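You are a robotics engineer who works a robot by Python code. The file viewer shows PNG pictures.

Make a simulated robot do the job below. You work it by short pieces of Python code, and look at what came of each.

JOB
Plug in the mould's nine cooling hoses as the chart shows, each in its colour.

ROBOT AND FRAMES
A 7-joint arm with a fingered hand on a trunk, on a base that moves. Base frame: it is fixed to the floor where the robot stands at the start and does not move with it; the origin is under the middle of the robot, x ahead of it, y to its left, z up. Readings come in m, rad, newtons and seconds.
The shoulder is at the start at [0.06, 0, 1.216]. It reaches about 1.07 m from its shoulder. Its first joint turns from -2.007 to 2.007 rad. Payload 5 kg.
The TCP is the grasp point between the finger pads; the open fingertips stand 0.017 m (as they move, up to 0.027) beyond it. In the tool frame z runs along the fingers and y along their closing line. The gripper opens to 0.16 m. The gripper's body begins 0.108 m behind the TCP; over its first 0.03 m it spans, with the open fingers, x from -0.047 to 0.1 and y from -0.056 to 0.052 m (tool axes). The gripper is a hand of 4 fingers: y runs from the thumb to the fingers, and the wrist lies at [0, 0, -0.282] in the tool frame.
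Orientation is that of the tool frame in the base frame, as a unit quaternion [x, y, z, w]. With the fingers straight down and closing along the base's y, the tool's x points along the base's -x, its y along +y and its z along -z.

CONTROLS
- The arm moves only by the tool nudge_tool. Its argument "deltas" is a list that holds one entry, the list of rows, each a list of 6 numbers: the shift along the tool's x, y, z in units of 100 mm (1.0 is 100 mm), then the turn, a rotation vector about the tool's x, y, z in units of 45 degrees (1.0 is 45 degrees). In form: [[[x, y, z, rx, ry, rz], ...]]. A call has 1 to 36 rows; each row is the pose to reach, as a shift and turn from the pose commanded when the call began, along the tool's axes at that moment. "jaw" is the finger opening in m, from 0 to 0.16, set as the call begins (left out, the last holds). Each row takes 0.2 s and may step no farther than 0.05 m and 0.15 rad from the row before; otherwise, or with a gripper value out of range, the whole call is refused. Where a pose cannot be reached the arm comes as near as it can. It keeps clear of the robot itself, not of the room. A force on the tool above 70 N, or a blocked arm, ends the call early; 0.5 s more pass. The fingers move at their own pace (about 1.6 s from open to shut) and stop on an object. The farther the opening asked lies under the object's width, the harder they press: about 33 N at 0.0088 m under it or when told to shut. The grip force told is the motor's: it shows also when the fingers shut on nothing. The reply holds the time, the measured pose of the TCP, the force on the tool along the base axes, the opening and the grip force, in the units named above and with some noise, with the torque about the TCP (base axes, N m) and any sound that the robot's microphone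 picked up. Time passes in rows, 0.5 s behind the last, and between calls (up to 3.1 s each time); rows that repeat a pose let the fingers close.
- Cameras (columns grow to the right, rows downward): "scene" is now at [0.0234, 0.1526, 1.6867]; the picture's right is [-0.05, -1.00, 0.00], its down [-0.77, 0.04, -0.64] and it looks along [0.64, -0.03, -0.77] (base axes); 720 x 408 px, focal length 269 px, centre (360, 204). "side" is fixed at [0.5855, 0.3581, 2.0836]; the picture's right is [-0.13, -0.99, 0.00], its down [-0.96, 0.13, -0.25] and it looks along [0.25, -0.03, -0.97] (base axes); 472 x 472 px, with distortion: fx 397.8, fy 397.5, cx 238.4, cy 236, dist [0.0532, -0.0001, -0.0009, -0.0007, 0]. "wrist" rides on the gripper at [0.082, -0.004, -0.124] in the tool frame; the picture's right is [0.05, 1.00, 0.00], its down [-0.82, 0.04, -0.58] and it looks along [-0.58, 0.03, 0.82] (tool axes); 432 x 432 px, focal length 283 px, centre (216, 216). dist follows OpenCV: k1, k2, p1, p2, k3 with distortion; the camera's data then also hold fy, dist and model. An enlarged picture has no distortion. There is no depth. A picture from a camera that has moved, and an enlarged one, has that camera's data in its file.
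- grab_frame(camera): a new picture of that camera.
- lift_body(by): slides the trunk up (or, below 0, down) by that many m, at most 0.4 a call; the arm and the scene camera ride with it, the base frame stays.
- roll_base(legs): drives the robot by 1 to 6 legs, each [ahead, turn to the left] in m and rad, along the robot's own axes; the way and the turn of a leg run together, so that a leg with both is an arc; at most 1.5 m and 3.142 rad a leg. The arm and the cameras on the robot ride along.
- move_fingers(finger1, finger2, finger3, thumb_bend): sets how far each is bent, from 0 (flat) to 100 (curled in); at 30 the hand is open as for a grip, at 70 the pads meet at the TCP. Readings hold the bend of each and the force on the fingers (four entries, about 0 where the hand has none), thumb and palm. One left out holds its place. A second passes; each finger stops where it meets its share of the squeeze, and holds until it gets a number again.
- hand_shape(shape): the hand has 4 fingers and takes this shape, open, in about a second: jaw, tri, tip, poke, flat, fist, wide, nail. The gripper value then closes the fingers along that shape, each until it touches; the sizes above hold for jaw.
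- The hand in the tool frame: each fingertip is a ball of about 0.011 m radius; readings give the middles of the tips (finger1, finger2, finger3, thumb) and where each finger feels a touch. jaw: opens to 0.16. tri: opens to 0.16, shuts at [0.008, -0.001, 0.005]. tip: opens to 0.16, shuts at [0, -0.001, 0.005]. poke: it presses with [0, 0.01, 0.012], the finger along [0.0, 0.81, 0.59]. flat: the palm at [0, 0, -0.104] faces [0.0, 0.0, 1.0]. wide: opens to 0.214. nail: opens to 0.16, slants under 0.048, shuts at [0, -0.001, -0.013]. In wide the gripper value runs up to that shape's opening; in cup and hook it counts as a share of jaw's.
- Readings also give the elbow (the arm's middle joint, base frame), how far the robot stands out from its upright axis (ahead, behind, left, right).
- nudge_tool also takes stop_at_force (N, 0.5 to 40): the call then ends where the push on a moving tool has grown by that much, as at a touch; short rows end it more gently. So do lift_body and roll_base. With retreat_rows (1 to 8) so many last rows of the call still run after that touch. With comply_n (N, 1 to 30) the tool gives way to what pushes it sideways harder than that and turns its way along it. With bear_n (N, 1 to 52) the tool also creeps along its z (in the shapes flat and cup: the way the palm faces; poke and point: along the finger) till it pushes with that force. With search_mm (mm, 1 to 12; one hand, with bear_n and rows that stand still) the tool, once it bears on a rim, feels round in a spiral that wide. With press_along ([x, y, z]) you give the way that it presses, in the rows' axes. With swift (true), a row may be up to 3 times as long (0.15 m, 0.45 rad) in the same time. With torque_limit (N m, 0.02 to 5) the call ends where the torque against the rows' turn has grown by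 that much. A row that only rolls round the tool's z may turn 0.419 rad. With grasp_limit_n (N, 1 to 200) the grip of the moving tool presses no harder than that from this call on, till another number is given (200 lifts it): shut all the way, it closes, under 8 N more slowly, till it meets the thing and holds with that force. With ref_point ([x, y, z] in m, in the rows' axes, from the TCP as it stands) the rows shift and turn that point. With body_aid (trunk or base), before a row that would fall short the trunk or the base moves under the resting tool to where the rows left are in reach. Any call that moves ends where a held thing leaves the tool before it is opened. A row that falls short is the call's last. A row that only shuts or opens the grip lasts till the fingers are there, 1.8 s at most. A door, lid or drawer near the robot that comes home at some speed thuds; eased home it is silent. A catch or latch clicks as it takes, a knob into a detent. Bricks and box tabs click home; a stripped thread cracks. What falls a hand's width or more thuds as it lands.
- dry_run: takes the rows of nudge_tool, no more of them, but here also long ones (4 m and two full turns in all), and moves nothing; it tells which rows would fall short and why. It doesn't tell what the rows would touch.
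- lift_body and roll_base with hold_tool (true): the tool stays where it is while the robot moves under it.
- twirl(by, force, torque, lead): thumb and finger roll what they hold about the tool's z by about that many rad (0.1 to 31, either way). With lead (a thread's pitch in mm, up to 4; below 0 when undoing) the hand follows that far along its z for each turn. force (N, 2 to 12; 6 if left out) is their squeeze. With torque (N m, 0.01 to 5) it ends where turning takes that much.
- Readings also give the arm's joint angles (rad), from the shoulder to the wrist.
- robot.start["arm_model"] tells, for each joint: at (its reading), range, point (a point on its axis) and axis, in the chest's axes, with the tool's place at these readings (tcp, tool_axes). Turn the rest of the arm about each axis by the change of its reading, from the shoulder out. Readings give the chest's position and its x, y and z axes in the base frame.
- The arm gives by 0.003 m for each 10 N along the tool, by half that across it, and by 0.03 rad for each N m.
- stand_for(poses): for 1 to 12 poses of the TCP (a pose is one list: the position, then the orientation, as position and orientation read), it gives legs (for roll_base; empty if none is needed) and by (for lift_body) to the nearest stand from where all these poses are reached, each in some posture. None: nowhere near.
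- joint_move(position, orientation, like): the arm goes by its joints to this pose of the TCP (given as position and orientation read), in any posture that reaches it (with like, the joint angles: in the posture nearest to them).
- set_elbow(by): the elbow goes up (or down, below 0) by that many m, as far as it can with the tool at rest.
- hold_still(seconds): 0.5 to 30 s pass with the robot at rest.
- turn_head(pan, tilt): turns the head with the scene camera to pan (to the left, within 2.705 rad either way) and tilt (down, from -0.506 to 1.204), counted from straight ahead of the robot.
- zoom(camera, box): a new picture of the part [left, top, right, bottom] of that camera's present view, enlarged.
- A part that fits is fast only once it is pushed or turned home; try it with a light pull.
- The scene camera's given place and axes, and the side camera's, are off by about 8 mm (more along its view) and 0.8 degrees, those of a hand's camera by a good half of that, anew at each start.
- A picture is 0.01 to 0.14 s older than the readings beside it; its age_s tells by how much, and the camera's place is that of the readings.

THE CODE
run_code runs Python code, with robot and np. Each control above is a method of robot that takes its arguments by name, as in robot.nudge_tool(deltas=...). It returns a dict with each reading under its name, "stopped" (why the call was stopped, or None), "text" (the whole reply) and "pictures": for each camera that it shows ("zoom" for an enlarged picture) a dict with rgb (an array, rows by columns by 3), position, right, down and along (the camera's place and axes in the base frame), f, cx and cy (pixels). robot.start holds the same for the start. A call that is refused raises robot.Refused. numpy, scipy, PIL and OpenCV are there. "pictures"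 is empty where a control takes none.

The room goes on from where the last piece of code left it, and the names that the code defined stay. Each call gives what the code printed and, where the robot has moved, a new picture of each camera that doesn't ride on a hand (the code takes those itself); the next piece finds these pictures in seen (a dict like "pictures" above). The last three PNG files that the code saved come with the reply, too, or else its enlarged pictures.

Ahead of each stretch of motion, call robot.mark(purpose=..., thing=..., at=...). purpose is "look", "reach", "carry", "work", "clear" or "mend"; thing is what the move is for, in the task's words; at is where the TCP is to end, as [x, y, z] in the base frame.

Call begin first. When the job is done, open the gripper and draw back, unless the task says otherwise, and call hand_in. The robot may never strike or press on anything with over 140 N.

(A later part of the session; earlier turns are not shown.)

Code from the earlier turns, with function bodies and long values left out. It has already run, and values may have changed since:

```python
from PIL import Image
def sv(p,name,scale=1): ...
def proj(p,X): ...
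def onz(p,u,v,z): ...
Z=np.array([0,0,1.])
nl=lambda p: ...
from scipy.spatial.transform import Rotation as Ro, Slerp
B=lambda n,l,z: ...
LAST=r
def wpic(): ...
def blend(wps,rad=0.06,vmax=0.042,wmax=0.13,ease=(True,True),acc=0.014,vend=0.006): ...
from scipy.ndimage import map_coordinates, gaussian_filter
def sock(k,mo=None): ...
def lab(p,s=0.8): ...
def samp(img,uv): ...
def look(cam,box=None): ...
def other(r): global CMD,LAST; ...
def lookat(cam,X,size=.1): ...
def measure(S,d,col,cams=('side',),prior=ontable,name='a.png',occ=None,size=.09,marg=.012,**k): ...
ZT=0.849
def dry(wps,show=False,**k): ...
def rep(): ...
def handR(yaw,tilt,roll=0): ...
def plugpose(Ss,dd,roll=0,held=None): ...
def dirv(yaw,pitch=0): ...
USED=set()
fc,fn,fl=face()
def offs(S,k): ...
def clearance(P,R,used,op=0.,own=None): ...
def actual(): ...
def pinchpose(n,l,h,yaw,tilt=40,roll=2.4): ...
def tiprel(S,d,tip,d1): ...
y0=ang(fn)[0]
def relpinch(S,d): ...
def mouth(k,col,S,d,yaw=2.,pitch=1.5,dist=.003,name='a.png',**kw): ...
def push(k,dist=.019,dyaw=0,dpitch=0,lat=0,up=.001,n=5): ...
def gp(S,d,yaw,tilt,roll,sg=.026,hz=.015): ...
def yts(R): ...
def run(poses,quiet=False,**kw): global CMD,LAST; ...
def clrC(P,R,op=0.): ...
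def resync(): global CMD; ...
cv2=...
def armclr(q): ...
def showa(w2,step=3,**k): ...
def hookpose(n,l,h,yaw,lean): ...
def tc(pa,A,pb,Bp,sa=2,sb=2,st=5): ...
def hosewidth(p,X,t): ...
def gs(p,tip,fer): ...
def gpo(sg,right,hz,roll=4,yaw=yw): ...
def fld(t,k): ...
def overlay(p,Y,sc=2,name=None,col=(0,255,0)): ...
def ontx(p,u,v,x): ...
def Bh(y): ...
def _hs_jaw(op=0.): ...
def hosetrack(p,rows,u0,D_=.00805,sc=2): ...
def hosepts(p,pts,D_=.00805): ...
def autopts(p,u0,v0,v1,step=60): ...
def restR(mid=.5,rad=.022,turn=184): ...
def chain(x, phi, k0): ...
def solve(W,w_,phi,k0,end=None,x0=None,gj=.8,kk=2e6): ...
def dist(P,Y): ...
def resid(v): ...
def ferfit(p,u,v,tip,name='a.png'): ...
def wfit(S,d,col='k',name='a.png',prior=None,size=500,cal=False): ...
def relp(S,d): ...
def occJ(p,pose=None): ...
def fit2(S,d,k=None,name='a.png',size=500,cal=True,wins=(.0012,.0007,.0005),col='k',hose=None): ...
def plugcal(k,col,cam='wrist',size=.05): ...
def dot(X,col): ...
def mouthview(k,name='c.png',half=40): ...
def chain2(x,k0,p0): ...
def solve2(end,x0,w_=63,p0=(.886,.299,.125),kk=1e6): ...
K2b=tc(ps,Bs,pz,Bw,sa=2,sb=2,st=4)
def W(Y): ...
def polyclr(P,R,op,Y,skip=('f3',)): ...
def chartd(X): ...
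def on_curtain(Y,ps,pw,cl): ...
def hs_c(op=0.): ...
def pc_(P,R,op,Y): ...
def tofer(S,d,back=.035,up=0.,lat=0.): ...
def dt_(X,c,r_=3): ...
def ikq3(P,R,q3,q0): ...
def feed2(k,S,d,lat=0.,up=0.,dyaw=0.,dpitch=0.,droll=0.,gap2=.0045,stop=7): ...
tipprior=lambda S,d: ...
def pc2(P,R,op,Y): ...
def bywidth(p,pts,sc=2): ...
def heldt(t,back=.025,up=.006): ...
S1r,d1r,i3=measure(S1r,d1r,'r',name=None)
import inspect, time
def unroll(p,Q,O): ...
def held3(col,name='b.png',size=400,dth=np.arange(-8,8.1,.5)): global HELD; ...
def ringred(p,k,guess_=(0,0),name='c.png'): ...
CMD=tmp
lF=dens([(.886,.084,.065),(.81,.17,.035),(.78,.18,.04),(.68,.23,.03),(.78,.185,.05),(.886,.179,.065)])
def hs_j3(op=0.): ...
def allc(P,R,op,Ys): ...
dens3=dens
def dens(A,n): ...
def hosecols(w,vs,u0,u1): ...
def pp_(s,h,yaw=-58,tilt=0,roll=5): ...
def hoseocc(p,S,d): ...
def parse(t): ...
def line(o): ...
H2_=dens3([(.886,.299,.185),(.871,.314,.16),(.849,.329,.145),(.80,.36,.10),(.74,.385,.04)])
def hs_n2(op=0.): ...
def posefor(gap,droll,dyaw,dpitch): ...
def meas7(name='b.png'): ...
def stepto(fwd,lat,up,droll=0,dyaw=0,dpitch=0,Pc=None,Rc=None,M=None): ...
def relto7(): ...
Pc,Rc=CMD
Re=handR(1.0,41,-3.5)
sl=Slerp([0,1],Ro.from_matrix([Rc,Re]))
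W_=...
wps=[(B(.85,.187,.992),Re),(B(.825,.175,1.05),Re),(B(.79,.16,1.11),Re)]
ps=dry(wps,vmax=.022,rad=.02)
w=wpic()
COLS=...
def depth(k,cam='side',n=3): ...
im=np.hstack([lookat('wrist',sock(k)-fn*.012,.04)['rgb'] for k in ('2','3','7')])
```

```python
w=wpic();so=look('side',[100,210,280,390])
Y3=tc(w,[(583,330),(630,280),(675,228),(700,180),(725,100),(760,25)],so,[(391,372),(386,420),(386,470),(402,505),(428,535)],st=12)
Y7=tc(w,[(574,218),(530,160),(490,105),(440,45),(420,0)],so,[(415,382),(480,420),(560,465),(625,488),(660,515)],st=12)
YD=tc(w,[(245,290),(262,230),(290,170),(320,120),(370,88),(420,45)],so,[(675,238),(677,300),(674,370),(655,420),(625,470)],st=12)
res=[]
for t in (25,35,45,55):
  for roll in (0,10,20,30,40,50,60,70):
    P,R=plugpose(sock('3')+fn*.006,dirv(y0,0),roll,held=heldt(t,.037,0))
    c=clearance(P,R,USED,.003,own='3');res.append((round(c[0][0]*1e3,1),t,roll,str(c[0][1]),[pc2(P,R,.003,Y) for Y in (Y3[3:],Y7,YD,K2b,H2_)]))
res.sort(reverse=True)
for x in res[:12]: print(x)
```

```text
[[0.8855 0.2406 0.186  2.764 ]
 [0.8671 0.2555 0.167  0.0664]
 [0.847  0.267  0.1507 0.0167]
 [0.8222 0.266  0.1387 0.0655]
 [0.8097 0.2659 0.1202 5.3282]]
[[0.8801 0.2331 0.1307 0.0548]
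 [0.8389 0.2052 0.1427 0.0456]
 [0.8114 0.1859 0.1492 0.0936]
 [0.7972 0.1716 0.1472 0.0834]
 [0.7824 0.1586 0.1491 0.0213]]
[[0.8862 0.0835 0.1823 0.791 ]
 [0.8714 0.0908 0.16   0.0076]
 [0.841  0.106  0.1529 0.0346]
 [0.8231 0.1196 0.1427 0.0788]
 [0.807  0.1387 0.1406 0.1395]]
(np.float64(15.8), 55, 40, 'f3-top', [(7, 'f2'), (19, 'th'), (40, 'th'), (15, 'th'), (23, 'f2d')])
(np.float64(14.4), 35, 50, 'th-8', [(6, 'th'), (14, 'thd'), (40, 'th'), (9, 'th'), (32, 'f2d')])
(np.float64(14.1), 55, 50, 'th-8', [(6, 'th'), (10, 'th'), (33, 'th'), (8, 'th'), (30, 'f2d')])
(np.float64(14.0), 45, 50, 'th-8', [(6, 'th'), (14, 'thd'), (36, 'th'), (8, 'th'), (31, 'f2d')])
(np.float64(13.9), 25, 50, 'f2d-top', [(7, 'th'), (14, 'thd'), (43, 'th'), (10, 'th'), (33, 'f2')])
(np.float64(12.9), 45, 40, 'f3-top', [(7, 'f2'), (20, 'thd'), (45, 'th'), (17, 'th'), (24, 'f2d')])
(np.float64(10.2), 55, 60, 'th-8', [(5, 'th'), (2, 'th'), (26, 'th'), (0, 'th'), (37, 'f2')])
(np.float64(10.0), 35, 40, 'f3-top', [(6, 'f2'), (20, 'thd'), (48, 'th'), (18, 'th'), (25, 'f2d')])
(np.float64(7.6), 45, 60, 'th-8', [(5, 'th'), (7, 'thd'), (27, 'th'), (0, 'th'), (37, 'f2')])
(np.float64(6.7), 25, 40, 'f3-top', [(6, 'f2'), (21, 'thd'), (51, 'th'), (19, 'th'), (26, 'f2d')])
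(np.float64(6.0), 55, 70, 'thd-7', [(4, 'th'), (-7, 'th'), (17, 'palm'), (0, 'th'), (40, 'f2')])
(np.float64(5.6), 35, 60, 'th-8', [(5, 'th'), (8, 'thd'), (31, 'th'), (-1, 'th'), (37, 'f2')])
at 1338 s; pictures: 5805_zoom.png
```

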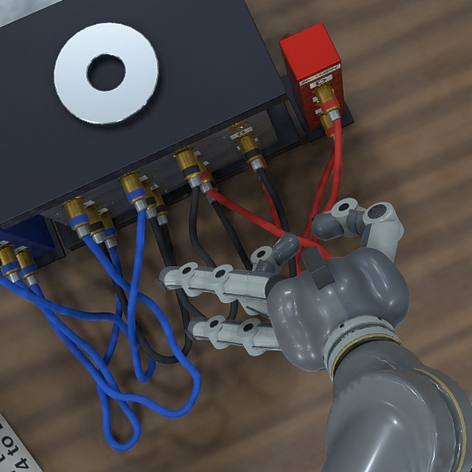

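```python
resync()
P3,R3=plugpose(sock('3')-fn*.002,dirv(y0,0),44,held=heldt(45,.038,0))
robot.mark(purpose='mend',thing='black plug in port 3',at=P3.tolist())
wps=[(P3-R3[:,2]*.06,R3),(P3-R3[:,2]*.004,R3)]
showa(wps);ps=dry(wps,vmax=.025,rad=.03)
print([(round(clearance(*p,USED,.01,own='3')[0][0]*1e3)) for p in ps])
r=run(ps,jaw=.021);rep()
def relto(k,ref,refcol):
    P,R=actual();T=np.array(LAST['fingertips']);sh,im=plugcal(ref,refcol);o=[offs(P+R@T[i]-sh,k) for i in (1,3)]
    print('f2',o[0],'thumb',o[1],'mid',(o[0]*.53+o[1]*.47).round(1),'F',nl(np.array(LAST['force'])).round(1));return o
relto('3','2','b')
sv(lookat('wrist',sock('3')-fn*.03,.08),'a.png',1.5);sv(lookat('side',sock('3')-fn*.02,.05),'c.png',1.5)
```

```text
resync [-0.3  2.8 -0.7] [-0.48  0.28 -0.02]
[0.784 0.163 0.268] [-1.3   1.03 -1.65  2.28 -1.   -1.17  0.58  0.  ] (0.277, array([0.36, 0.44, 1.41])) (328, 'f1')
[0.808 0.183 0.246] [-1.11  0.88 -1.44  2.25 -0.81 -1.26  0.59  0.  ] (0.33, array([0.4 , 0.39, 1.45])) (327, 'f1')
[0.836 0.206 0.22 ] [-0.81  0.81 -1.1   2.2  -0.55 -1.44  0.64  0.  ] (0.368, array([0.46, 0.32, 1.46])) (336, 'f1')
[0.88  0.237 0.187] [-0.75  0.91 -0.97  2.07 -0.45 -1.41  0.67  0.  ] (0.354, array([0.49, 0.33, 1.43])) (310, 'f1')
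[0.88  0.237 0.187] [-0.75  0.91 -0.97  2.07 -0.45 -1.41  0.67  0.  ] (0.354, array([0.49, 0.33, 1.43])) (310, 'f1')
10 every row is in reach
[107, 100, 92, 82, 75, 70, 59, 42, 26, 20]
t 1340.6 nl [0.8911 0.2458 1.0301] err [ 1.3492  0.7426 -0.4767] F [-0.2  0.2 -0.4] T [ 0.01 -0.03 -0.02] gap 0.0195 grip 0.1 q [-0.75  0.91 -0.97  2.07 -0.45 -1.4   0.67]  
 pinch z 1.0348 ff [0.0, 0.0, 0.0, 0.0, 0.1, 0.1] touch None tips [[30.3, 124.3, -14.9], [0.4, 21.4, -12.5], [-30.1, 122.2, -13.0], [0.2, -22.9, -14.2]]
Traceback (most recent call last):
  File "code574", line 3, in plugcal
    best=min((v.cost(S0+fl*a+Z*b,fn,dict(DIM,ln=.0021),.8),a,b) for a in np.arange(-.004,.0041,.0005) for b in (np.arange(-.004,.0041,.0005) if cam=='wrist' else [0]))
  File "code574", line 3, in <genexpr>
    best=min((v.cost(S0+fl*a+Z*b,fn,dict(DIM,ln=.0021),.8),a,b) for a in np.arange(-.004,.0041,.0005) for b in (np.arange(-.004,.0041,.0005) if cam=='wrist' else [0]))
              ~~~~~~^^^^^^^^^^^^^^^^^^^^^^^^^^^^^^^^^^^^^^
  File "code30", line 45, in cost
    E=s.rend(S,d,D)-s.F
      ~~~~~~^^^^^^^
  File "code87", line 15, in _rend
    for poly,c in hulls(s.p,S,d,D): cv2.fillConvexPoly(im,np.round(((poly-s.lo+.5)*s.k*ss-.5)*16).astype(np.int32),COLS[c],shift=4)
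                                                                                                                   ~~~~^^^
KeyError: 0
at 1341 s; pictures: scene, side, 5816_zoom.png
```

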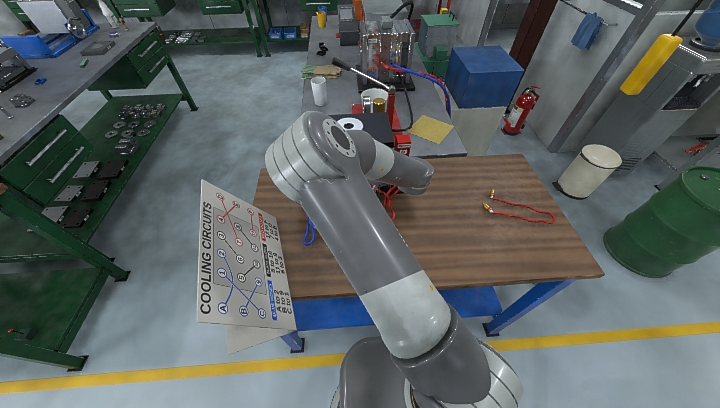

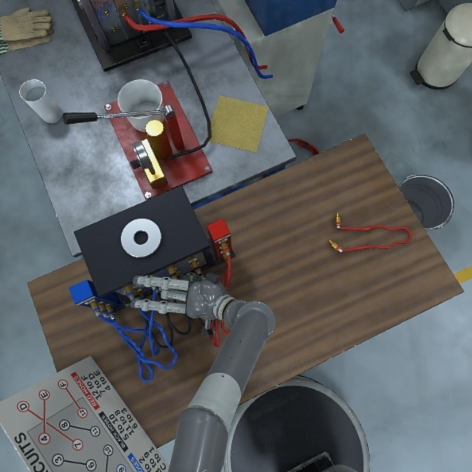

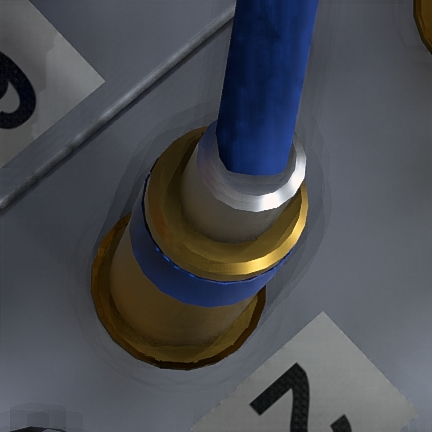

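```python
PCOL=COLS
COLS=[(255,0,0),(0,255,0),(0,0,255)]
exec(inspect.getsource(depth).replace('COLS[k]','PCOL[k]'))
relto('3','2','b')
sv(lookat('wrist',sock('3')-fn*.03,.08),'a.png',1.5);sv(lookat('side',sock('3')-fn*.02,.05),'c.png',1.5)
```

```text
wrist 2 [-1.  -0.5] [-24.9  -1.   -0.4] (-0.1, 1.4)
f2 [-41.4  17.2  16.9] thumb [-42.5 -15.8 -12.7] mid [-41.9   1.7   3. ] F [-0.2  0.2 -0.4]
at 1341 s; pictures: a.png, c.png
```

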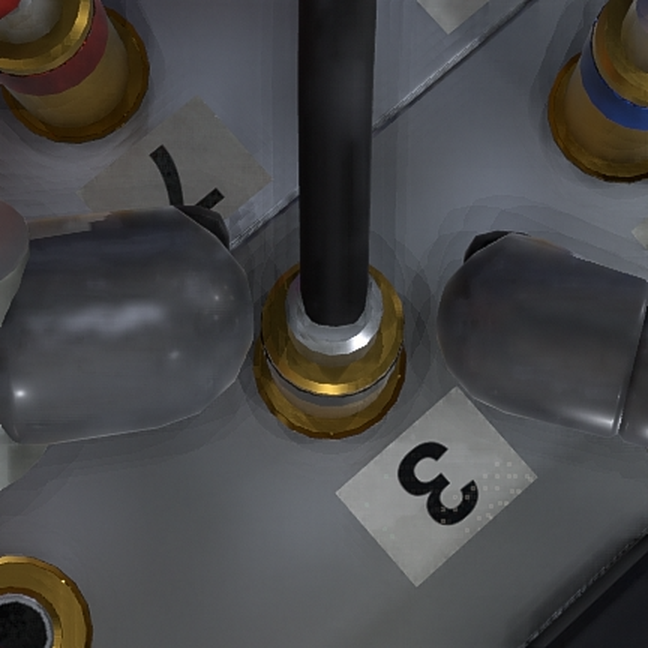

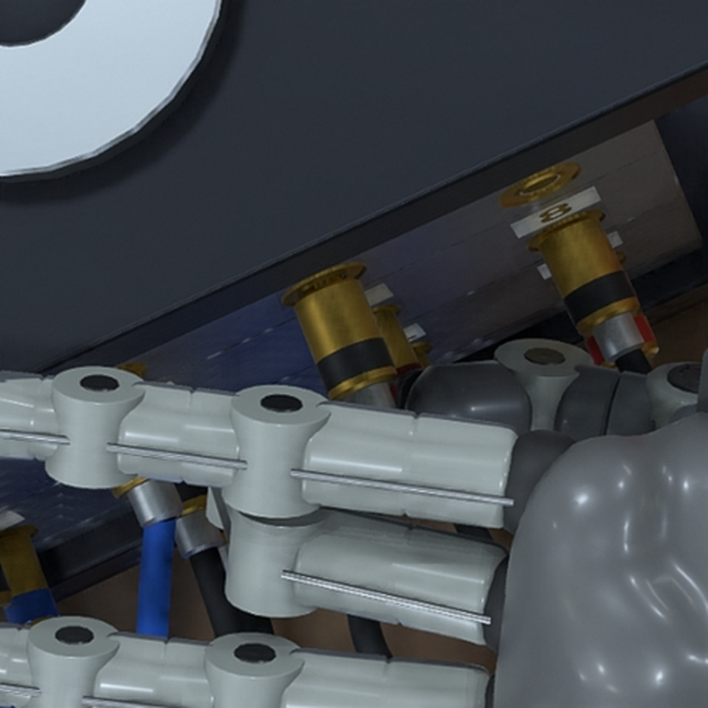

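```python
Pc,Rc=CMD;P1=Pc+fn*.003-Rc[:,1]*.0017
r=run([(P1,Rc)]*2,jaw=.003,grasp_limit_n=28);rep()
r=other(robot.move_fingers(finger1=0,finger3=0));print(r['finger forces'],r['force'])
robot.mark(purpose='work',thing='black plug into port 3',at=(CMD[0]+fn*.004).tolist())
r=push('3',dist=.018,up=0);print(depth('3'))
sv(lookat('wrist',sock('3')-fn*.03,.08),'a.png',1.5);sv(lookat('side',sock('3')-fn*.02,.05),'c.png',1.5)
```

```text
t 1341.4 nl [0.8943 0.2439 1.0314] err [1.6273 0.0757 2.0042] F [-0.1  1.5  1.9] T [ 0.01 -0.03  0.  ] gap 0.0082 grip 23.9 q [-0.75  0.92 -0.97  2.06 -0.45 -1.4   0.67]  
 pinch z 1.0351 ff [0.0, 2.8, 0.0, 0.0, 1.5, 0.0] touch [None, [-0.0056, 0.0076, -0.0008], None, [-0.0049, -0.0092, -0.0044]] tips [[30.3, 124.3, -14.9], [-0.5, 14.6, -11.4], [-30.6, 120.9, -12.0], [0.7, -19.0, -13.4]]
[0.1, 19.9, 0.0, 0.0, 18.5, 0.0] [-0.9, 0.0, 1.1]
t 1343.8 nl [0.9029 0.2441 1.0304] err [-7.7728  0.4175  1.0042] F [-22.8   0.    0.1] T [ 0.06 -0.11 -0.14] gap 0.1325 grip 28.8 q [-0.74  0.94 -0.97  2.02 -0.46 -1.4   0.7 ]  
  ff [0.1, 27.3, 0.1, 0.0, 30.2, 0.1] f3 gap 0.0 heard None
[-0.53 -0.7 ]
at 1344 s; pictures: scene, side, a.png, c.png
```

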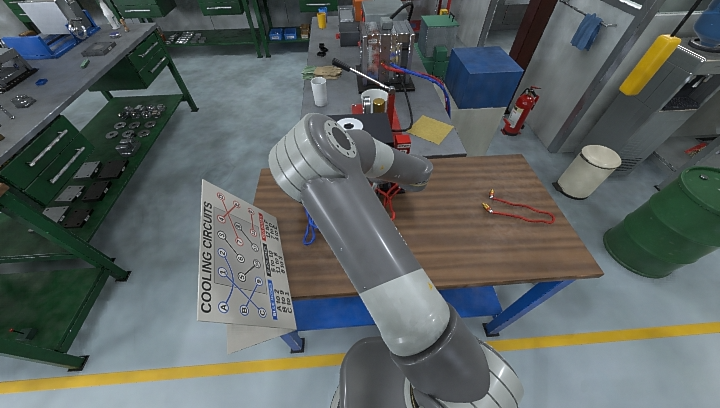

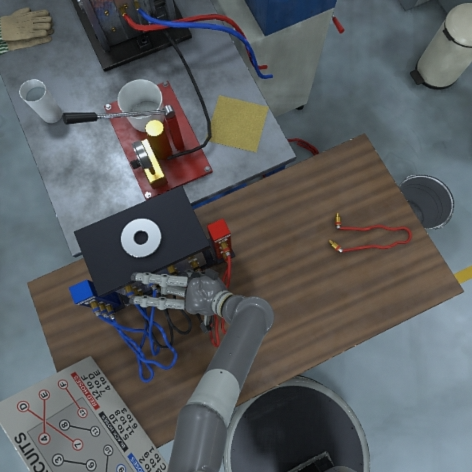

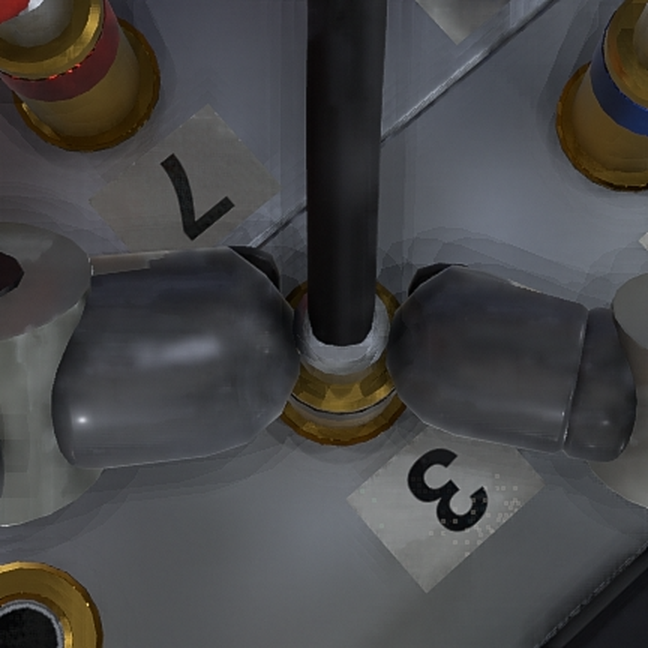

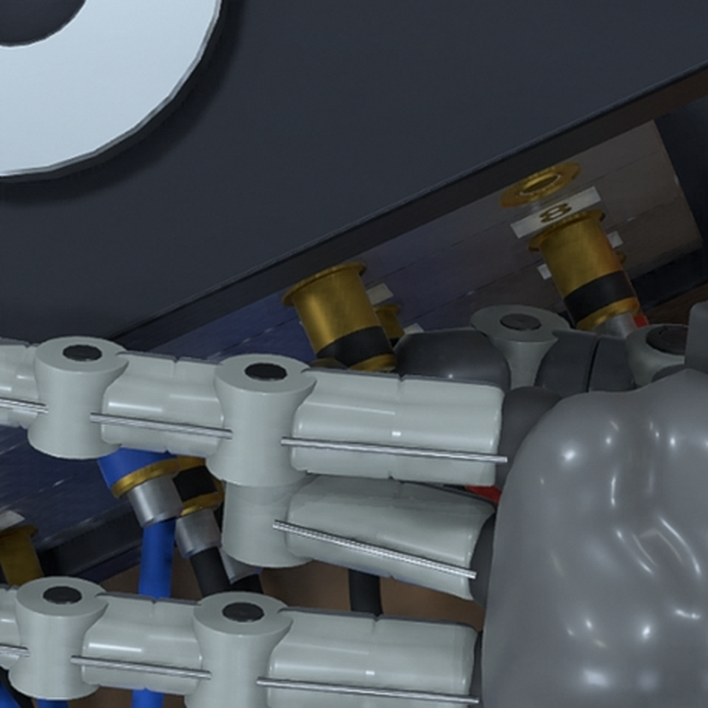

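```python
print(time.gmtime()[3:5])
LD=dens3([(.886,.084,.185),(.871,.091,.162),(.841,.106,.153),(.823,.12,.143),(.807,.139,.14),(.77,.17,.12)]);L7=dens3([(.886,.239,.125),(.839,.205,.143),(.811,.186,.149),(.782,.159,.149),(.75,.13,.13)])
res=[]
for t in (36,43):
  for roll in (-20,-10,0,10,20,30,45,60,70,80,90,95,100,105,110,120):
    P,R=plugpose(sock('E'),dirv(y0,0),roll,held=heldt(t,.025,.007))
    c=clearance(P,R,USED,0,own='E');print(t,roll,[(round(a*1e3,1),str(b)) for a,b in c[:3]],[pc2(P,R,0,Y) for Y in (LD,L7,K2b,lF)])
print('port 4')
for t in (10,15,20,25,35):
  for roll in (30,38,45,52,60):
    P,R=plugpose(sock('4'),dirv(y0,0),roll,held=heldt(t,.023,.007))
    c=clearance(P,R,USED|{'E'},0,own='4');print(t,roll,[(round(a*1e3,1),str(b)) for a,b in c[:3]],[pc2(P,R,0,Y) for Y in (LD,L7)])
```

```text
(14, 50)
36 -20 [(np.float64(-8.1), 'f3-face'), (np.float64(0.6), 'f3-8'), (np.float64(9.7), 'f1-12')] [(15, 'f1'), (19, 'f1'), (-9, 'f1'), (9, 'f1')]
36 -10 [(np.float64(-8.1), 'f3-face'), (np.float64(6.4), 'f3-7'), (np.float64(7.5), 'f3d-8')] [(19, 'f1'), (17, 'f1'), (-11, 'f1'), (28, 'f1')]
36 0 [(np.float64(-8.1), 'f3-face'), (np.float64(8.8), 'f1d-8'), (np.float64(12.8), 'f2-mfR')] [(24, 'f1'), (7, 'f1'), (1, 'f1'), (47, 'f1')]
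36 10 [(np.float64(-8.1), 'f3-face'), (np.float64(12.8), 'f2-mfR'), (np.float64(17.2), 'f3-3')] [(26, 'f2'), (1, 'f1'), (12, 'f1d'), (52, 'th')]
36 20 [(np.float64(-8.1), 'f3-face'), (np.float64(12.8), 'f2-mfR'), (np.float64(14.5), 'f3p-top')] [(21, 'f2'), (17, 'f1'), (25, 'f1'), (49, 'th')]
36 30 [(np.float64(-8.0), 'f3-face'), (np.float64(7.0), 'f3p-top'), (np.float64(12.8), 'f2-mfR')] [(14, 'f2'), (35, 'f1'), (40, 'f1'), (45, 'thd')]
36 45 [(np.float64(-8.2), 'f3-top'), (np.float64(-8.0), 'f3-face'), (np.float64(1.8), 'f2-D')] [(2, 'f2'), (57, 'cam'), (62, 'f2d'), (35, 'thd')]
36 60 [(np.float64(-11.7), 'f2-D'), (np.float64(-5.4), 'f3-top'), (np.float64(-1.0), 'f3-mfR')] [(-11, 'f2'), (61, 'cam'), (73, 'f2d'), (24, 'thd')]
36 70 [(np.float64(-10.3), 'f2-D'), (np.float64(-1.0), 'f3d-mfR'), (np.float64(14.1), 'thd-F')] [(-10, 'f2'), (63, 'cam'), (80, 'f2d'), (17, 'thd')]
36 80 [(np.float64(-4.1), 'f2-D'), (np.float64(-1.0), 'f3d-mfR'), (np.float64(9.1), 'thd-F')] [(-1, 'f2'), (64, 'cam'), (84, 'f2'), (11, 'thd')]
36 90 [(np.float64(-0.6), 'f3-mfR'), (np.float64(1.5), 'f2-D'), (np.float64(2.9), 'th-F')] [(4, 'f2d'), (65, 'cam'), (87, 'f2'), (5, 'thd')]
36 95 [(np.float64(-0.3), 'th-F'), (np.float64(4.5), 'f2-D'), (np.float64(4.9), 'f3-mfR')] [(7, 'f2d'), (65, 'cam'), (88, 'f2'), (3, 'th')]
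36 100 [(np.float64(-3.1), 'th-F'), (np.float64(7.7), 'f2-D'), (np.float64(12.3), 'thd-mfR')] [(10, 'f2d'), (65, 'cam'), (87, 'th'), (-1, 'th')]
36 105 [(np.float64(-5.9), 'th-F'), (np.float64(10.6), 'f2d-D'), (np.float64(12.3), 'thd-mfR')] [(13, 'f2d'), (65, 'cam'), (85, 'th'), (-5, 'th')]
36 110 [(np.float64(-10.4), 'th-F'), (np.float64(5.3), 'wrist-bench'), (np.float64(12.3), 'thd-mfR')] [(17, 'f2d'), (64, 'cam'), (84, 'th'), (-9, 'th')]
36 120 [(np.float64(-30.1), 'wrist-bench'), (np.float64(-14.9), 'th-F'), (np.float64(12.3), 'thd-mfR')] [(23, 'f2d'), (63, 'cam'), (78, 'thd'), (-15, 'th')]
43 -20 [(np.float64(-5.4), 'f3-face'), (np.float64(1.1), 'f3-8'), (np.float64(7.1), 'f1-12')] [(5, 'f1'), (15, 'cam'), (-4, 'f1'), (7, 'f1')]
43 -10 [(np.float64(-5.4), 'f3-face'), (np.float64(6.6), 'f3-7'), (np.float64(8.1), 'f3d-8')] [(10, 'f1'), (19, 'f1'), (-13, 'f1'), (25, 'f1')]
43 0 [(np.float64(-5.4), 'f3-face'), (np.float64(7.8), 'f1d-8'), (np.float64(12.6), 'f2-mfR')] [(15, 'f1'), (10, 'f1'), (-3, 'f1'), (45, 'f1')]
43 10 [(np.float64(-5.4), 'f3-face'), (np.float64(12.6), 'f2-mfR'), (np.float64(15.2), 'f1-8')] [(21, 'f1'), (2, 'f1'), (9, 'f1d'), (51, 'th')]
43 20 [(np.float64(-5.4), 'f3-face'), (np.float64(12.6), 'f2-mfR'), (np.float64(19.3), 'f3p-top')] [(21, 'f2'), (15, 'f1'), (22, 'f1'), (48, 'th')]
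43 30 [(np.float64(-5.4), 'f3-face'), (np.float64(6.5), 'f3d-top'), (np.float64(12.6), 'f2-mfR')] [(14, 'f2'), (34, 'f1'), (36, 'f1d'), (44, 'thd')]
43 45 [(np.float64(-10.0), 'f3-top'), (np.float64(-5.4), 'f3-face'), (np.float64(3.5), 'f2-D')] [(3, 'f2'), (42, 'cam'), (60, 'f1d'), (34, 'thd')]
43 60 [(np.float64(-11.1), 'f2-D'), (np.float64(-3.2), 'f3-top'), (np.float64(1.7), 'f3-mfR')] [(-10, 'f2'), (45, 'cam'), (72, 'f2d'), (23, 'thd')]
43 70 [(np.float64(-11.4), 'f2-D'), (np.float64(2.3), 'f3d-mfR'), (np.float64(12.7), 'thd-F')] [(-11, 'f2'), (47, 'cam'), (80, 'f2d'), (16, 'thd')]
43 80 [(np.float64(-3.8), 'f2-D'), (np.float64(2.1), 'f3d-mfR'), (np.float64(7.9), 'thd-F')] [(-3, 'f2'), (48, 'cam'), (84, 'f2'), (9, 'thd')]
43 90 [(np.float64(1.3), 'f2-D'), (np.float64(2.2), 'f3-mfR'), (np.float64(2.7), 'th-F')] [(4, 'f2d'), (48, 'cam'), (87, 'f2'), (5, 'thd')]
43 95 [(np.float64(-0.3), 'th-F'), (np.float64(4.2), 'f2-D'), (np.float64(7.6), 'f3-mfR')] [(7, 'f2d'), (48, 'cam'), (88, 'th'), (2, 'th')]
43 100 [(np.float64(-2.7), 'th-F'), (np.float64(7.4), 'f2d-D'), (np.float64(12.6), 'f2-mfR')] [(10, 'f2d'), (48, 'cam'), (87, 'th'), (-2, 'th')]
43 105 [(np.float64(-7.1), 'th-F'), (np.float64(9.7), 'f2d-D'), (np.float64(12.6), 'f2-mfR')] [(13, 'f2d'), (48, 'cam'), (85, 'th'), (-6, 'th')]
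43 110 [(np.float64(-11.7), 'th-F'), (np.float64(12.4), 'wrist-bench'), (np.float64(12.6), 'f2-mfR')] [(16, 'f2d'), (48, 'cam'), (84, 'thd'), (-9, 'th')]
43 120 [(np.float64(-19.7), 'wrist-bench'), (np.float64(-13.6), 'th-F'), (np.float64(12.6), 'f2-mfR')] [(23, 'f2d'), (46, 'cam'), (77, 'thd'), (-14, 'th')]
port 4
10 30 [(np.float64(-10.0), 'f3-top'), (np.float64(-3.8), 'th-D'), (np.float64(9.4), 'thd-face')] [(2, 'th'), (65, 'f2')]
10 38 [(np.float64(-8.2), 'th-D'), (np.float64(3.4), 'f3-top'), (np.float64(8.8), 'palm-mfR')] [(-3, 'th'), (67, 'f2')]
10 45 [(np.float64(-11.1), 'th-D'), (np.float64(-0.4), 'palm-mfR'), (np.float64(4.5), 'f2-top')] [(-8, 'th'), (65, 'th')]
10 52 [(np.float64(-15.3), 'th-D'), (np.float64(-6.7), 'palm-mfR'), (np.float64(4.2), 'f2-top')] [(-14, 'th'), (64, 'th')]
10 60 [(np.float64(-18.5), 'th-D'), (np.float64(-7.5), 'palm-mfR'), (np.float64(3.3), 'f2d-top')] [(-20, 'th'), (62, 'th')]
15 30 [(np.float64(-7.9), 'f3-top'), (np.float64(-2.7), 'th-D'), (np.float64(9.8), 'thd-face')] [(1, 'th'), (65, 'f2')]
15 38 [(np.float64(-5.8), 'th-D'), (np.float64(5.4), 'f3-top'), (np.float64(9.4), 'thd-face')] [(-3, 'th'), (67, 'f2')]
15 45 [(np.float64(-9.1), 'th-D'), (np.float64(5.7), 'f2-top'), (np.float64(8.3), 'palm-mfR')] [(-8, 'th'), (65, 'th')]
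15 52 [(np.float64(-15.0), 'th-D'), (np.float64(3.8), 'palm-mfR'), (np.float64(4.7), 'f2d-top')] [(-13, 'th'), (64, 'th')]
15 60 [(np.float64(-17.9), 'th-D'), (np.float64(3.3), 'palm-mfR'), (np.float64(3.6), 'f2d-top')] [(-19, 'th'), (62, 'th')]
20 30 [(np.float64(-5.8), 'f3-top'), (np.float64(-0.8), 'th-D'), (np.float64(10.2), 'thd-face')] [(1, 'th'), (65, 'f2')]
20 38 [(np.float64(-4.1), 'th-D'), (np.float64(7.3), 'f3-top'), (np.float64(9.8), 'thd-face')] [(-3, 'th'), (67, 'th')]
20 45 [(np.float64(-8.6), 'th-D'), (np.float64(6.5), 'f2d-top'), (np.float64(9.3), 'thd-face')] [(-6, 'th'), (65, 'th')]
20 52 [(np.float64(-12.2), 'th-D'), (np.float64(5.1), 'f2d-top'), (np.float64(9.1), 'thd-face')] [(-11, 'th'), (64, 'th')]
20 60 [(np.float64(-11.7), 'th-D'), (np.float64(4.0), 'f2d-top'), (np.float64(9.1), 'thd-face')] [(-16, 'th'), (61, 'cam')]
25 30 [(np.float64(-3.8), 'f3-top'), (np.float64(0.2), 'th-D'), (np.float64(10.8), 'thd-face')] [(2, 'th'), (65, 'f2')]
25 38 [(np.float64(-3.4), 'th-D'), (np.float64(8.8), 'f2-top'), (np.float64(10.4), 'thd-face')] [(-2, 'th'), (65, 'cam')]
25 45 [(np.float64(-6.0), 'th-D'), (np.float64(7.0), 'f2d-top'), (np.float64(9.7), 'thd-face')] [(-5, 'th'), (61, 'cam')]
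25 52 [(np.float64(-7.2), 'th-D'), (np.float64(5.4), 'f2d-top'), (np.float64(9.4), 'thd-face')] [(-8, 'th'), (57, 'cam')]
25 60 [(np.float64(-5.4), 'th-D'), (np.float64(4.4), 'f2d-top'), (np.float64(9.4), 'thd-face')] [(-13, 'th'), (52, 'cam')]
35 30 [(np.float64(-0.1), 'f3-top'), (np.float64(1.6), 'th-D'), (np.float64(10.8), 'f2-face')] [(4, 'th'), (49, 'cam')]
35 38 [(np.float64(1.0), 'th-D'), (np.float64(9.7), 'f2d-top'), (np.float64(10.8), 'f2-face')] [(0, 'th'), (46, 'cam')]
35 45 [(np.float64(1.7), 'th-D'), (np.float64(7.7), 'f2d-top'), (np.float64(10.8), 'f2-face')] [(-2, 'th'), (42, 'cam')]
35 52 [(np.float64(3.7), 'th-D'), (np.float64(6.2), 'f2d-top'), (np.float64(10.4), 'thd-face')] [(-5, 'th'), (39, 'cam')]
35 60 [(np.float64(4.9), 'f2d-top'), (np.float64(7.1), 'th-D'), (np.float64(10.3), 'thd-face')] [(-10, 'th'), (34, 'cam')]
at 1344 s; pictures: none, as the robot has not moved
```

```python
import inspect,time
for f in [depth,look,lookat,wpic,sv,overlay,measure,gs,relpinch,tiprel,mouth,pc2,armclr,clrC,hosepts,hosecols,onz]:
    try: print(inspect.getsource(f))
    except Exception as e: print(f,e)
a=look('side');b=look('scene');c=wpic()
im=np.zeros((944,944+720,3),np.uint8)
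im[:,:944]=cv2.resize(a['rgb'],(944,944));im[:408,944:]=b['rgb'];im[408:408+432,944:944+432]=c['rgb']
Image.fromarray(im).save('a.png')
```

```text
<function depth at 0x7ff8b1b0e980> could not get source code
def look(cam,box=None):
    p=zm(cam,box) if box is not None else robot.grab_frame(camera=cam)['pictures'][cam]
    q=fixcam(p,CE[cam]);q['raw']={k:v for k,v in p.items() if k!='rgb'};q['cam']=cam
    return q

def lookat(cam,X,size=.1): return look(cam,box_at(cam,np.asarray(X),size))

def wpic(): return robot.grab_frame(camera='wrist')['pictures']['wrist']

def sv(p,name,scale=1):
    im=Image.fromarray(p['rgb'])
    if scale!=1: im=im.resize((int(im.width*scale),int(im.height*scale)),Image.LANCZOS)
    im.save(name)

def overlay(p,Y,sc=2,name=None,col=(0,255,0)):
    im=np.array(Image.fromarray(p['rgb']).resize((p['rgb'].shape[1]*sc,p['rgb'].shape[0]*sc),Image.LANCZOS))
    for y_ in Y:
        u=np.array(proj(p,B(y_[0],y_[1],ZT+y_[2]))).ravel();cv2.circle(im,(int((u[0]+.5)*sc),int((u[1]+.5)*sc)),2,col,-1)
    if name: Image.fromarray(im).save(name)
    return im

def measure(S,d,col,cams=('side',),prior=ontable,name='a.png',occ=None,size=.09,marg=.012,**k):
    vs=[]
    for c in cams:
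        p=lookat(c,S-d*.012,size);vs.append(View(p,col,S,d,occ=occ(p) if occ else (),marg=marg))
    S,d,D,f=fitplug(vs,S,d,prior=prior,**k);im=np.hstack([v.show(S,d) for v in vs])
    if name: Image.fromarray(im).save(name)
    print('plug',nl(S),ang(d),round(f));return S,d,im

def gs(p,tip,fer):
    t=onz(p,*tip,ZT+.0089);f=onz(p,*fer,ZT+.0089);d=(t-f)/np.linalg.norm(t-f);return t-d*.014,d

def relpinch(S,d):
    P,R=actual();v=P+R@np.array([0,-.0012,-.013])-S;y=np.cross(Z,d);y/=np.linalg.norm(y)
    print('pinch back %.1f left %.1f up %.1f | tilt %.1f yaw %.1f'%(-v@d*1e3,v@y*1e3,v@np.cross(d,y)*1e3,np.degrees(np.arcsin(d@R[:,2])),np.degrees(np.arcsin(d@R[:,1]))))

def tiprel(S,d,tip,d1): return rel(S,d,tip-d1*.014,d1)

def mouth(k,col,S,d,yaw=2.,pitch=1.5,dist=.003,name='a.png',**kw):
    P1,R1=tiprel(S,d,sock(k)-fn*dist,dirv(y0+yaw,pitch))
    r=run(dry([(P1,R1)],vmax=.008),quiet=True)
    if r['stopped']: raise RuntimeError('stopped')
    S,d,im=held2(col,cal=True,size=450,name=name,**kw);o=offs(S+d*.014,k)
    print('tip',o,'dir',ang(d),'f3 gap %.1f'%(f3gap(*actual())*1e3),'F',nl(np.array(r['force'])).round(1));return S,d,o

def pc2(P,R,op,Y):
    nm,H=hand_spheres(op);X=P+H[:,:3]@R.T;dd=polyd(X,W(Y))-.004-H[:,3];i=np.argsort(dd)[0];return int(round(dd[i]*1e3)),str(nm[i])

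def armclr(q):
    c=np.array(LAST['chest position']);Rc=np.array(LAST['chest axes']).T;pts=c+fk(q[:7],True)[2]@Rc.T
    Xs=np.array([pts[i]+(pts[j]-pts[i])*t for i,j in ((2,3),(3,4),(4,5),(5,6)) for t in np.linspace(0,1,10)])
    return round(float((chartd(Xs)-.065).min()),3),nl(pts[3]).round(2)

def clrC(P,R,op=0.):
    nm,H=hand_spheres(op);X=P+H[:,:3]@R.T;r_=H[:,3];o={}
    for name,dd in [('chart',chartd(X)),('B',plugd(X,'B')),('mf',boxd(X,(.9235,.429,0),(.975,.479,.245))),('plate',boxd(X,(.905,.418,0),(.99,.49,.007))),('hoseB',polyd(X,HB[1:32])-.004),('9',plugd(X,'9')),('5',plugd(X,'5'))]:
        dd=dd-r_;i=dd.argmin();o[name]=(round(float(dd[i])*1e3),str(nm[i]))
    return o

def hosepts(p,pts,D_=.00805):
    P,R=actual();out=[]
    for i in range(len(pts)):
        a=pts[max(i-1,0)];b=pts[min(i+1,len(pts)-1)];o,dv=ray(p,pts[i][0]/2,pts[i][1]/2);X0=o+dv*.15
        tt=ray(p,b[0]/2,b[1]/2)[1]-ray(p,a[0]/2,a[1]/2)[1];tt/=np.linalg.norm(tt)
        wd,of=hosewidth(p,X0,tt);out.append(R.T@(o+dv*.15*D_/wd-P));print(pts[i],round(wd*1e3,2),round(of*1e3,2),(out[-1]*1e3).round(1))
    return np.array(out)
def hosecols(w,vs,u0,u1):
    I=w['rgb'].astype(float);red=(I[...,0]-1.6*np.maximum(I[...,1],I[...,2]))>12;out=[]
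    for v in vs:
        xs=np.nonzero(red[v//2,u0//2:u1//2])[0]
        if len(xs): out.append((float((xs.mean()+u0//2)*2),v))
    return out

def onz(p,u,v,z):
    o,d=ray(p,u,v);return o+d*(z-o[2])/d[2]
at 1344 s; pictures: a.png
```

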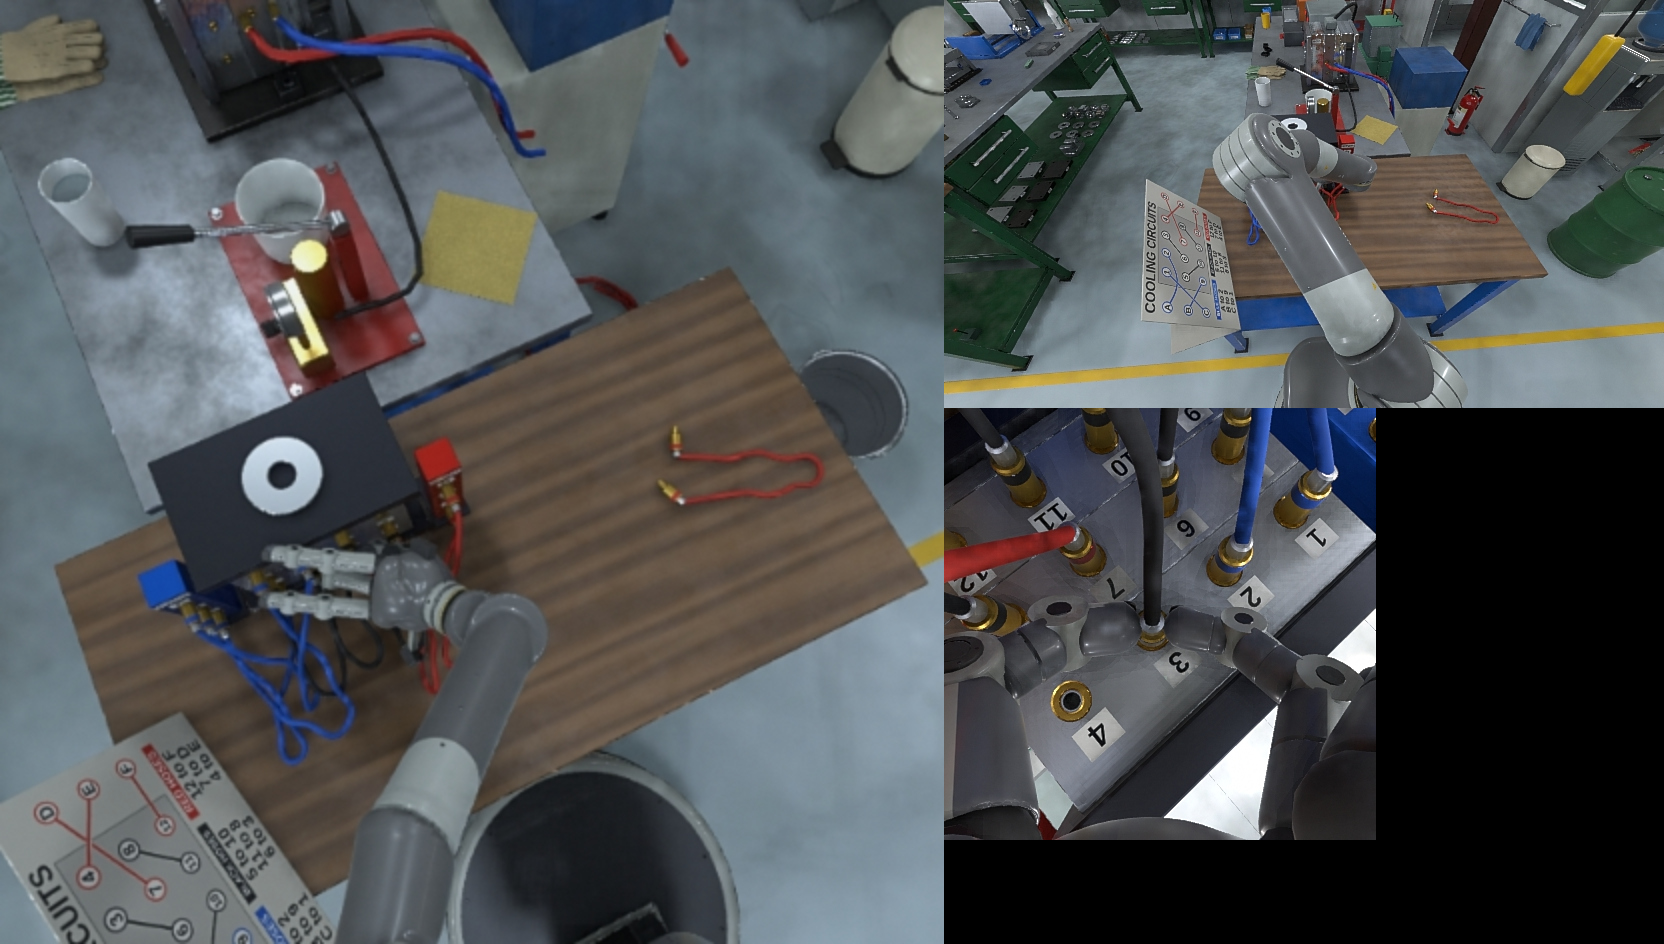

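```python
print(S1r, nl(S1r))
S1,d1,im1=measure(S1r,dirv(23.5,0),'r',cams=('side',),name=None)
p=look('side')
S2g,d2g=gs(p,(676/2,428/2),(677/2,456/2))
S2,d2,im2=measure(S2g,d2g,'r',cams=('side',),name=None)
pz=lookat('side',B(.78,-.35,ZT),.36)
Image.fromarray(np.hstack([cv2.resize(im1,(500,500)),cv2.resize(im2,(500,500)),cv2.resize(pz['rgb'],(500,500))])).save('a.png')
Pa,Ra=actual();print(nl(Pa)-[0,0,ZT],yts(Ra),nl(CMD[0])-[0,0,ZT])
for s in [0,.005,.01,.02,.04,.06]:
    P=Pa-fn*.004-Ra[:,2]*s
    print(s,allc(P,Ra,.024,[LD,L7]))
```

```text
[0.8485 0.0245 0.8578] [ 0.8145 -0.2389  0.8578]
plug [ 0.8144 -0.2389  0.8578] (23.3, -0.6) 176
plug [ 0.8832 -0.2949  0.8584] (-23.9, 1.8) 221
[0.9015 0.2447 0.1814] (np.float64(-3.6), np.float64(42.6), np.float64(41.3)) [0.9107 0.2437 0.1804]
0 ((8, 'th-8'), [(35, 'th'), (20, 'thd')])
0.005 ((10, 'th-8'), [(33, 'th'), (21, 'thd')])
0.01 ((12, 'th-8'), [(30, 'th'), (21, 'thd')])
0.02 ((19, 'th-8'), [(26, 'th'), (22, 'thd')])
0.04 ((36, 'th-8'), [(22, 'th'), (25, 'thd')])
0.06 ((53, 'f2-3'), [(27, 'th'), (29, 'thd')])
at 1344 s; pictures: a.png
```

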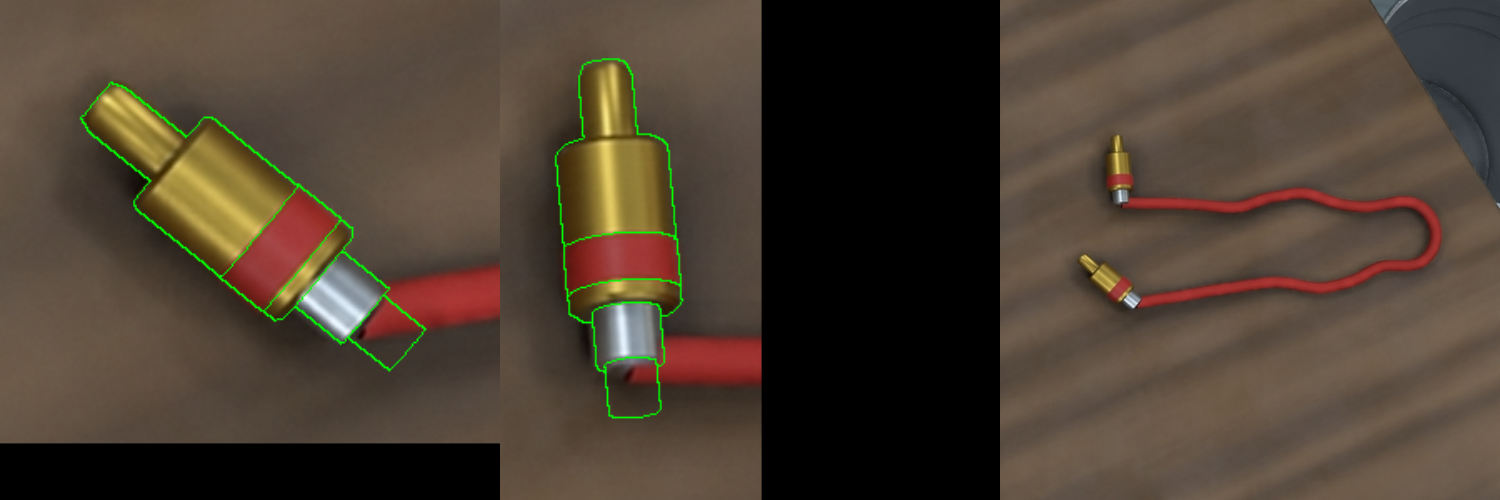

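```python
S,d=S1,dirv(23.4,0)
R0=CMD[1].copy();P0=CMD[0].copy()
Pu=P0-fn*.013
out=(Pu-R0[:,2]*.07,R0)
G,RG=gp(S,d,23.4,43,3,sg=.025,hz=.0162)
mid=pinchpose(.78,-.02,.21,8,43,18)
above=(G+Z*.06-d*.0,RG)
pre=(G+Z*.018,RG)
wps=[(Pu,R0),out,mid,above,pre]
showa(wps,step=2,rad=[.004,.04,.1,.03])
ps=blend([tuple(CMD)]+wps,rad=[.004,.04,.1,.03])
for P,R in ps[::2]: print(allc(P,R,.024,[LD,L7]))
```

```text
[0.89  0.236 0.186] [-0.73  0.94 -0.96  2.03 -0.45 -1.41  0.69  0.  ] (0.353, array([0.49, 0.33, 1.42])) (313, 'f1')
[0.848 0.205 0.214] [-0.74  0.84 -1.04  2.15 -0.51 -1.48  0.67  0.  ] (0.372, array([0.47, 0.31, 1.46])) (343, 'f1')
[0.821 0.135 0.218] [-0.65  0.84 -1.12  2.17 -0.61 -1.59  0.6   0.  ] (0.383, array([0.48, 0.29, 1.46])) (384, 'f1')
[0.801 0.059 0.214] [-0.53  0.89 -1.19  2.14 -0.69 -1.69  0.5   0.  ] (0.392, array([0.51, 0.26, 1.45])) (428, 'f1')
[ 0.788 -0.015  0.2  ] [-0.37  0.96 -1.2   2.06 -0.71 -1.79  0.39  0.  ] (0.4, array([0.54, 0.22, 1.42])) (470, 'f1')
[ 0.784 -0.085  0.171] [-0.2   1.06 -1.16  1.93 -0.69 -1.86  0.28  0.  ] (0.408, array([0.57, 0.16, 1.39])) (513, 'f1')
[ 0.787 -0.154  0.132] [-0.02  1.18 -1.12  1.75 -0.65 -1.9   0.18  0.  ] (0.417, array([0.59, 0.1 , 1.34])) (564, 'f1')
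[ 0.79  -0.222  0.092] [ 0.15  1.31 -1.09  1.54 -0.63 -1.92  0.11  0.  ] (0.426, array([0.59, 0.04, 1.3 ])) (624, 'f1')
[ 0.791 -0.249  0.046] [ 0.23  1.41 -1.07  1.42 -0.59 -1.89  0.06  0.  ] (0.428, array([0.59, 0.01, 1.26])) (645, 'f3')
[ 0.791 -0.249  0.034] [ 0.23  1.43 -1.06  1.41 -0.58 -1.88  0.05  0.  ] (0.428, array([0.59, 0.01, 1.25])) (644, 'f3')
18 every row is in reach
((6, 'th-8'), [(34, 'th'), (22, 'thd')])
((48, 'f2-3'), [(23, 'th'), (31, 'thd')])
((45, 'thd-D'), [(28, 'th'), (67, 'th')])
((82, 'f2-D'), [(75, 'f2'), (91, 'f2d')])
((106, 'f2-D'), [(102, 'f1'), (87, 'f1')])
((115, 'f3-D'), [(112, 'f3'), (103, 'f1')])
((108, 'thd-bench'), [(147, 'f3'), (159, 'f3')])
((73, 'thd-bench'), [(210, 'f3'), (219, 'f3')])
((29, 'thd-bench'), [(245, 'f3'), (250, 'f3')])
at 1344 s; pictures: scene, side
```

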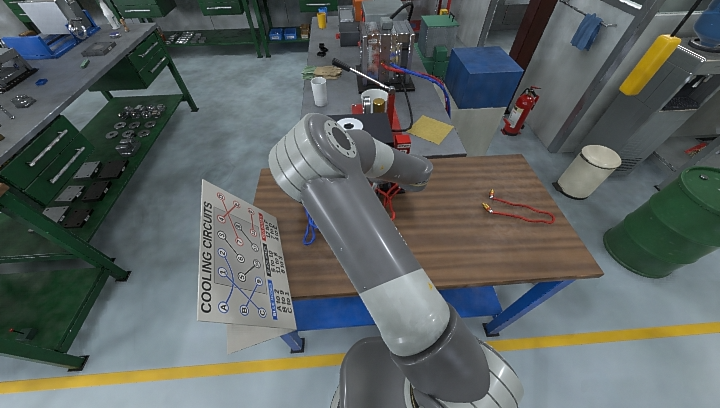

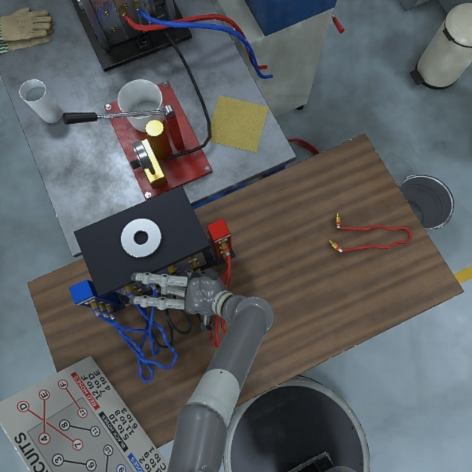

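```python
robot.mark(purpose='clear',thing='black hose plug in port 3',at=out[0].tolist())
r=run([(P0-fn*.005,R0),(P0-fn*.010,R0)],quiet=True);print(nl(np.array(r['force'])).round(1))
ps=dry([(Pu,R0),out,mid,above,pre],rad=[.004,.04,.1,.03])
r=run([tuple(CMD)]*2+ps[:4],jaw=.024);rep()
if not r['stopped']:
    robot.mark(purpose='reach',thing='red hose 4-E, first plug',at=G.tolist())
    r=run(ps[4:],jaw=.028);rep()
    resync()
    w=wpic();sv(w,'a.png',2)
    print(depth('3'))
```

```text
[-3.5  1.8  0.9]
t 1347.2 nl [0.8376 0.1665 1.0607] err [ 1.6208  1.8416 -1.4407] F [ 0.3  0.3 -0.5] T [0.04 0.02 0.01] gap 0.0242 grip 0.0 q [-0.7   0.84 -1.11  2.18 -0.57 -1.56  0.62]  
 pinch z 1.0663 ff [0.0, 0.0, 0.0, 0.0, 0.0, 0.0] touch None tips [[30.0, 126.4, -14.8], [0.4, 23.0, -11.8], [-30.2, 124.9, -15.6], [0.7, -25.7, -14.1]]
t 1350.2 nl [ 0.8002 -0.2407  0.8743] err [1.7804 1.8977 0.3794] F [-0.9 -0.9  0. ] T [-0.04 -0.02 -0.04] gap 0.027 grip 0.0 q [ 0.24  1.42 -1.05  1.41 -0.59 -1.88  0.04]  
 pinch z 0.8844 ff [0.0, 0.0, 0.0, 0.0, 0.0, 0.1] touch None tips [[30.0, 126.4, -14.8], [0.5, 24.1, -11.4], [-30.2, 124.9, -15.6], [-0.2, -26.9, -13.5]]
resync [1.9 0.9 1.2] [ 0.31 -0.07  0.14]
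[-0.48 -0.65]
at 1350 s; pictures: scene, side, a.png
```

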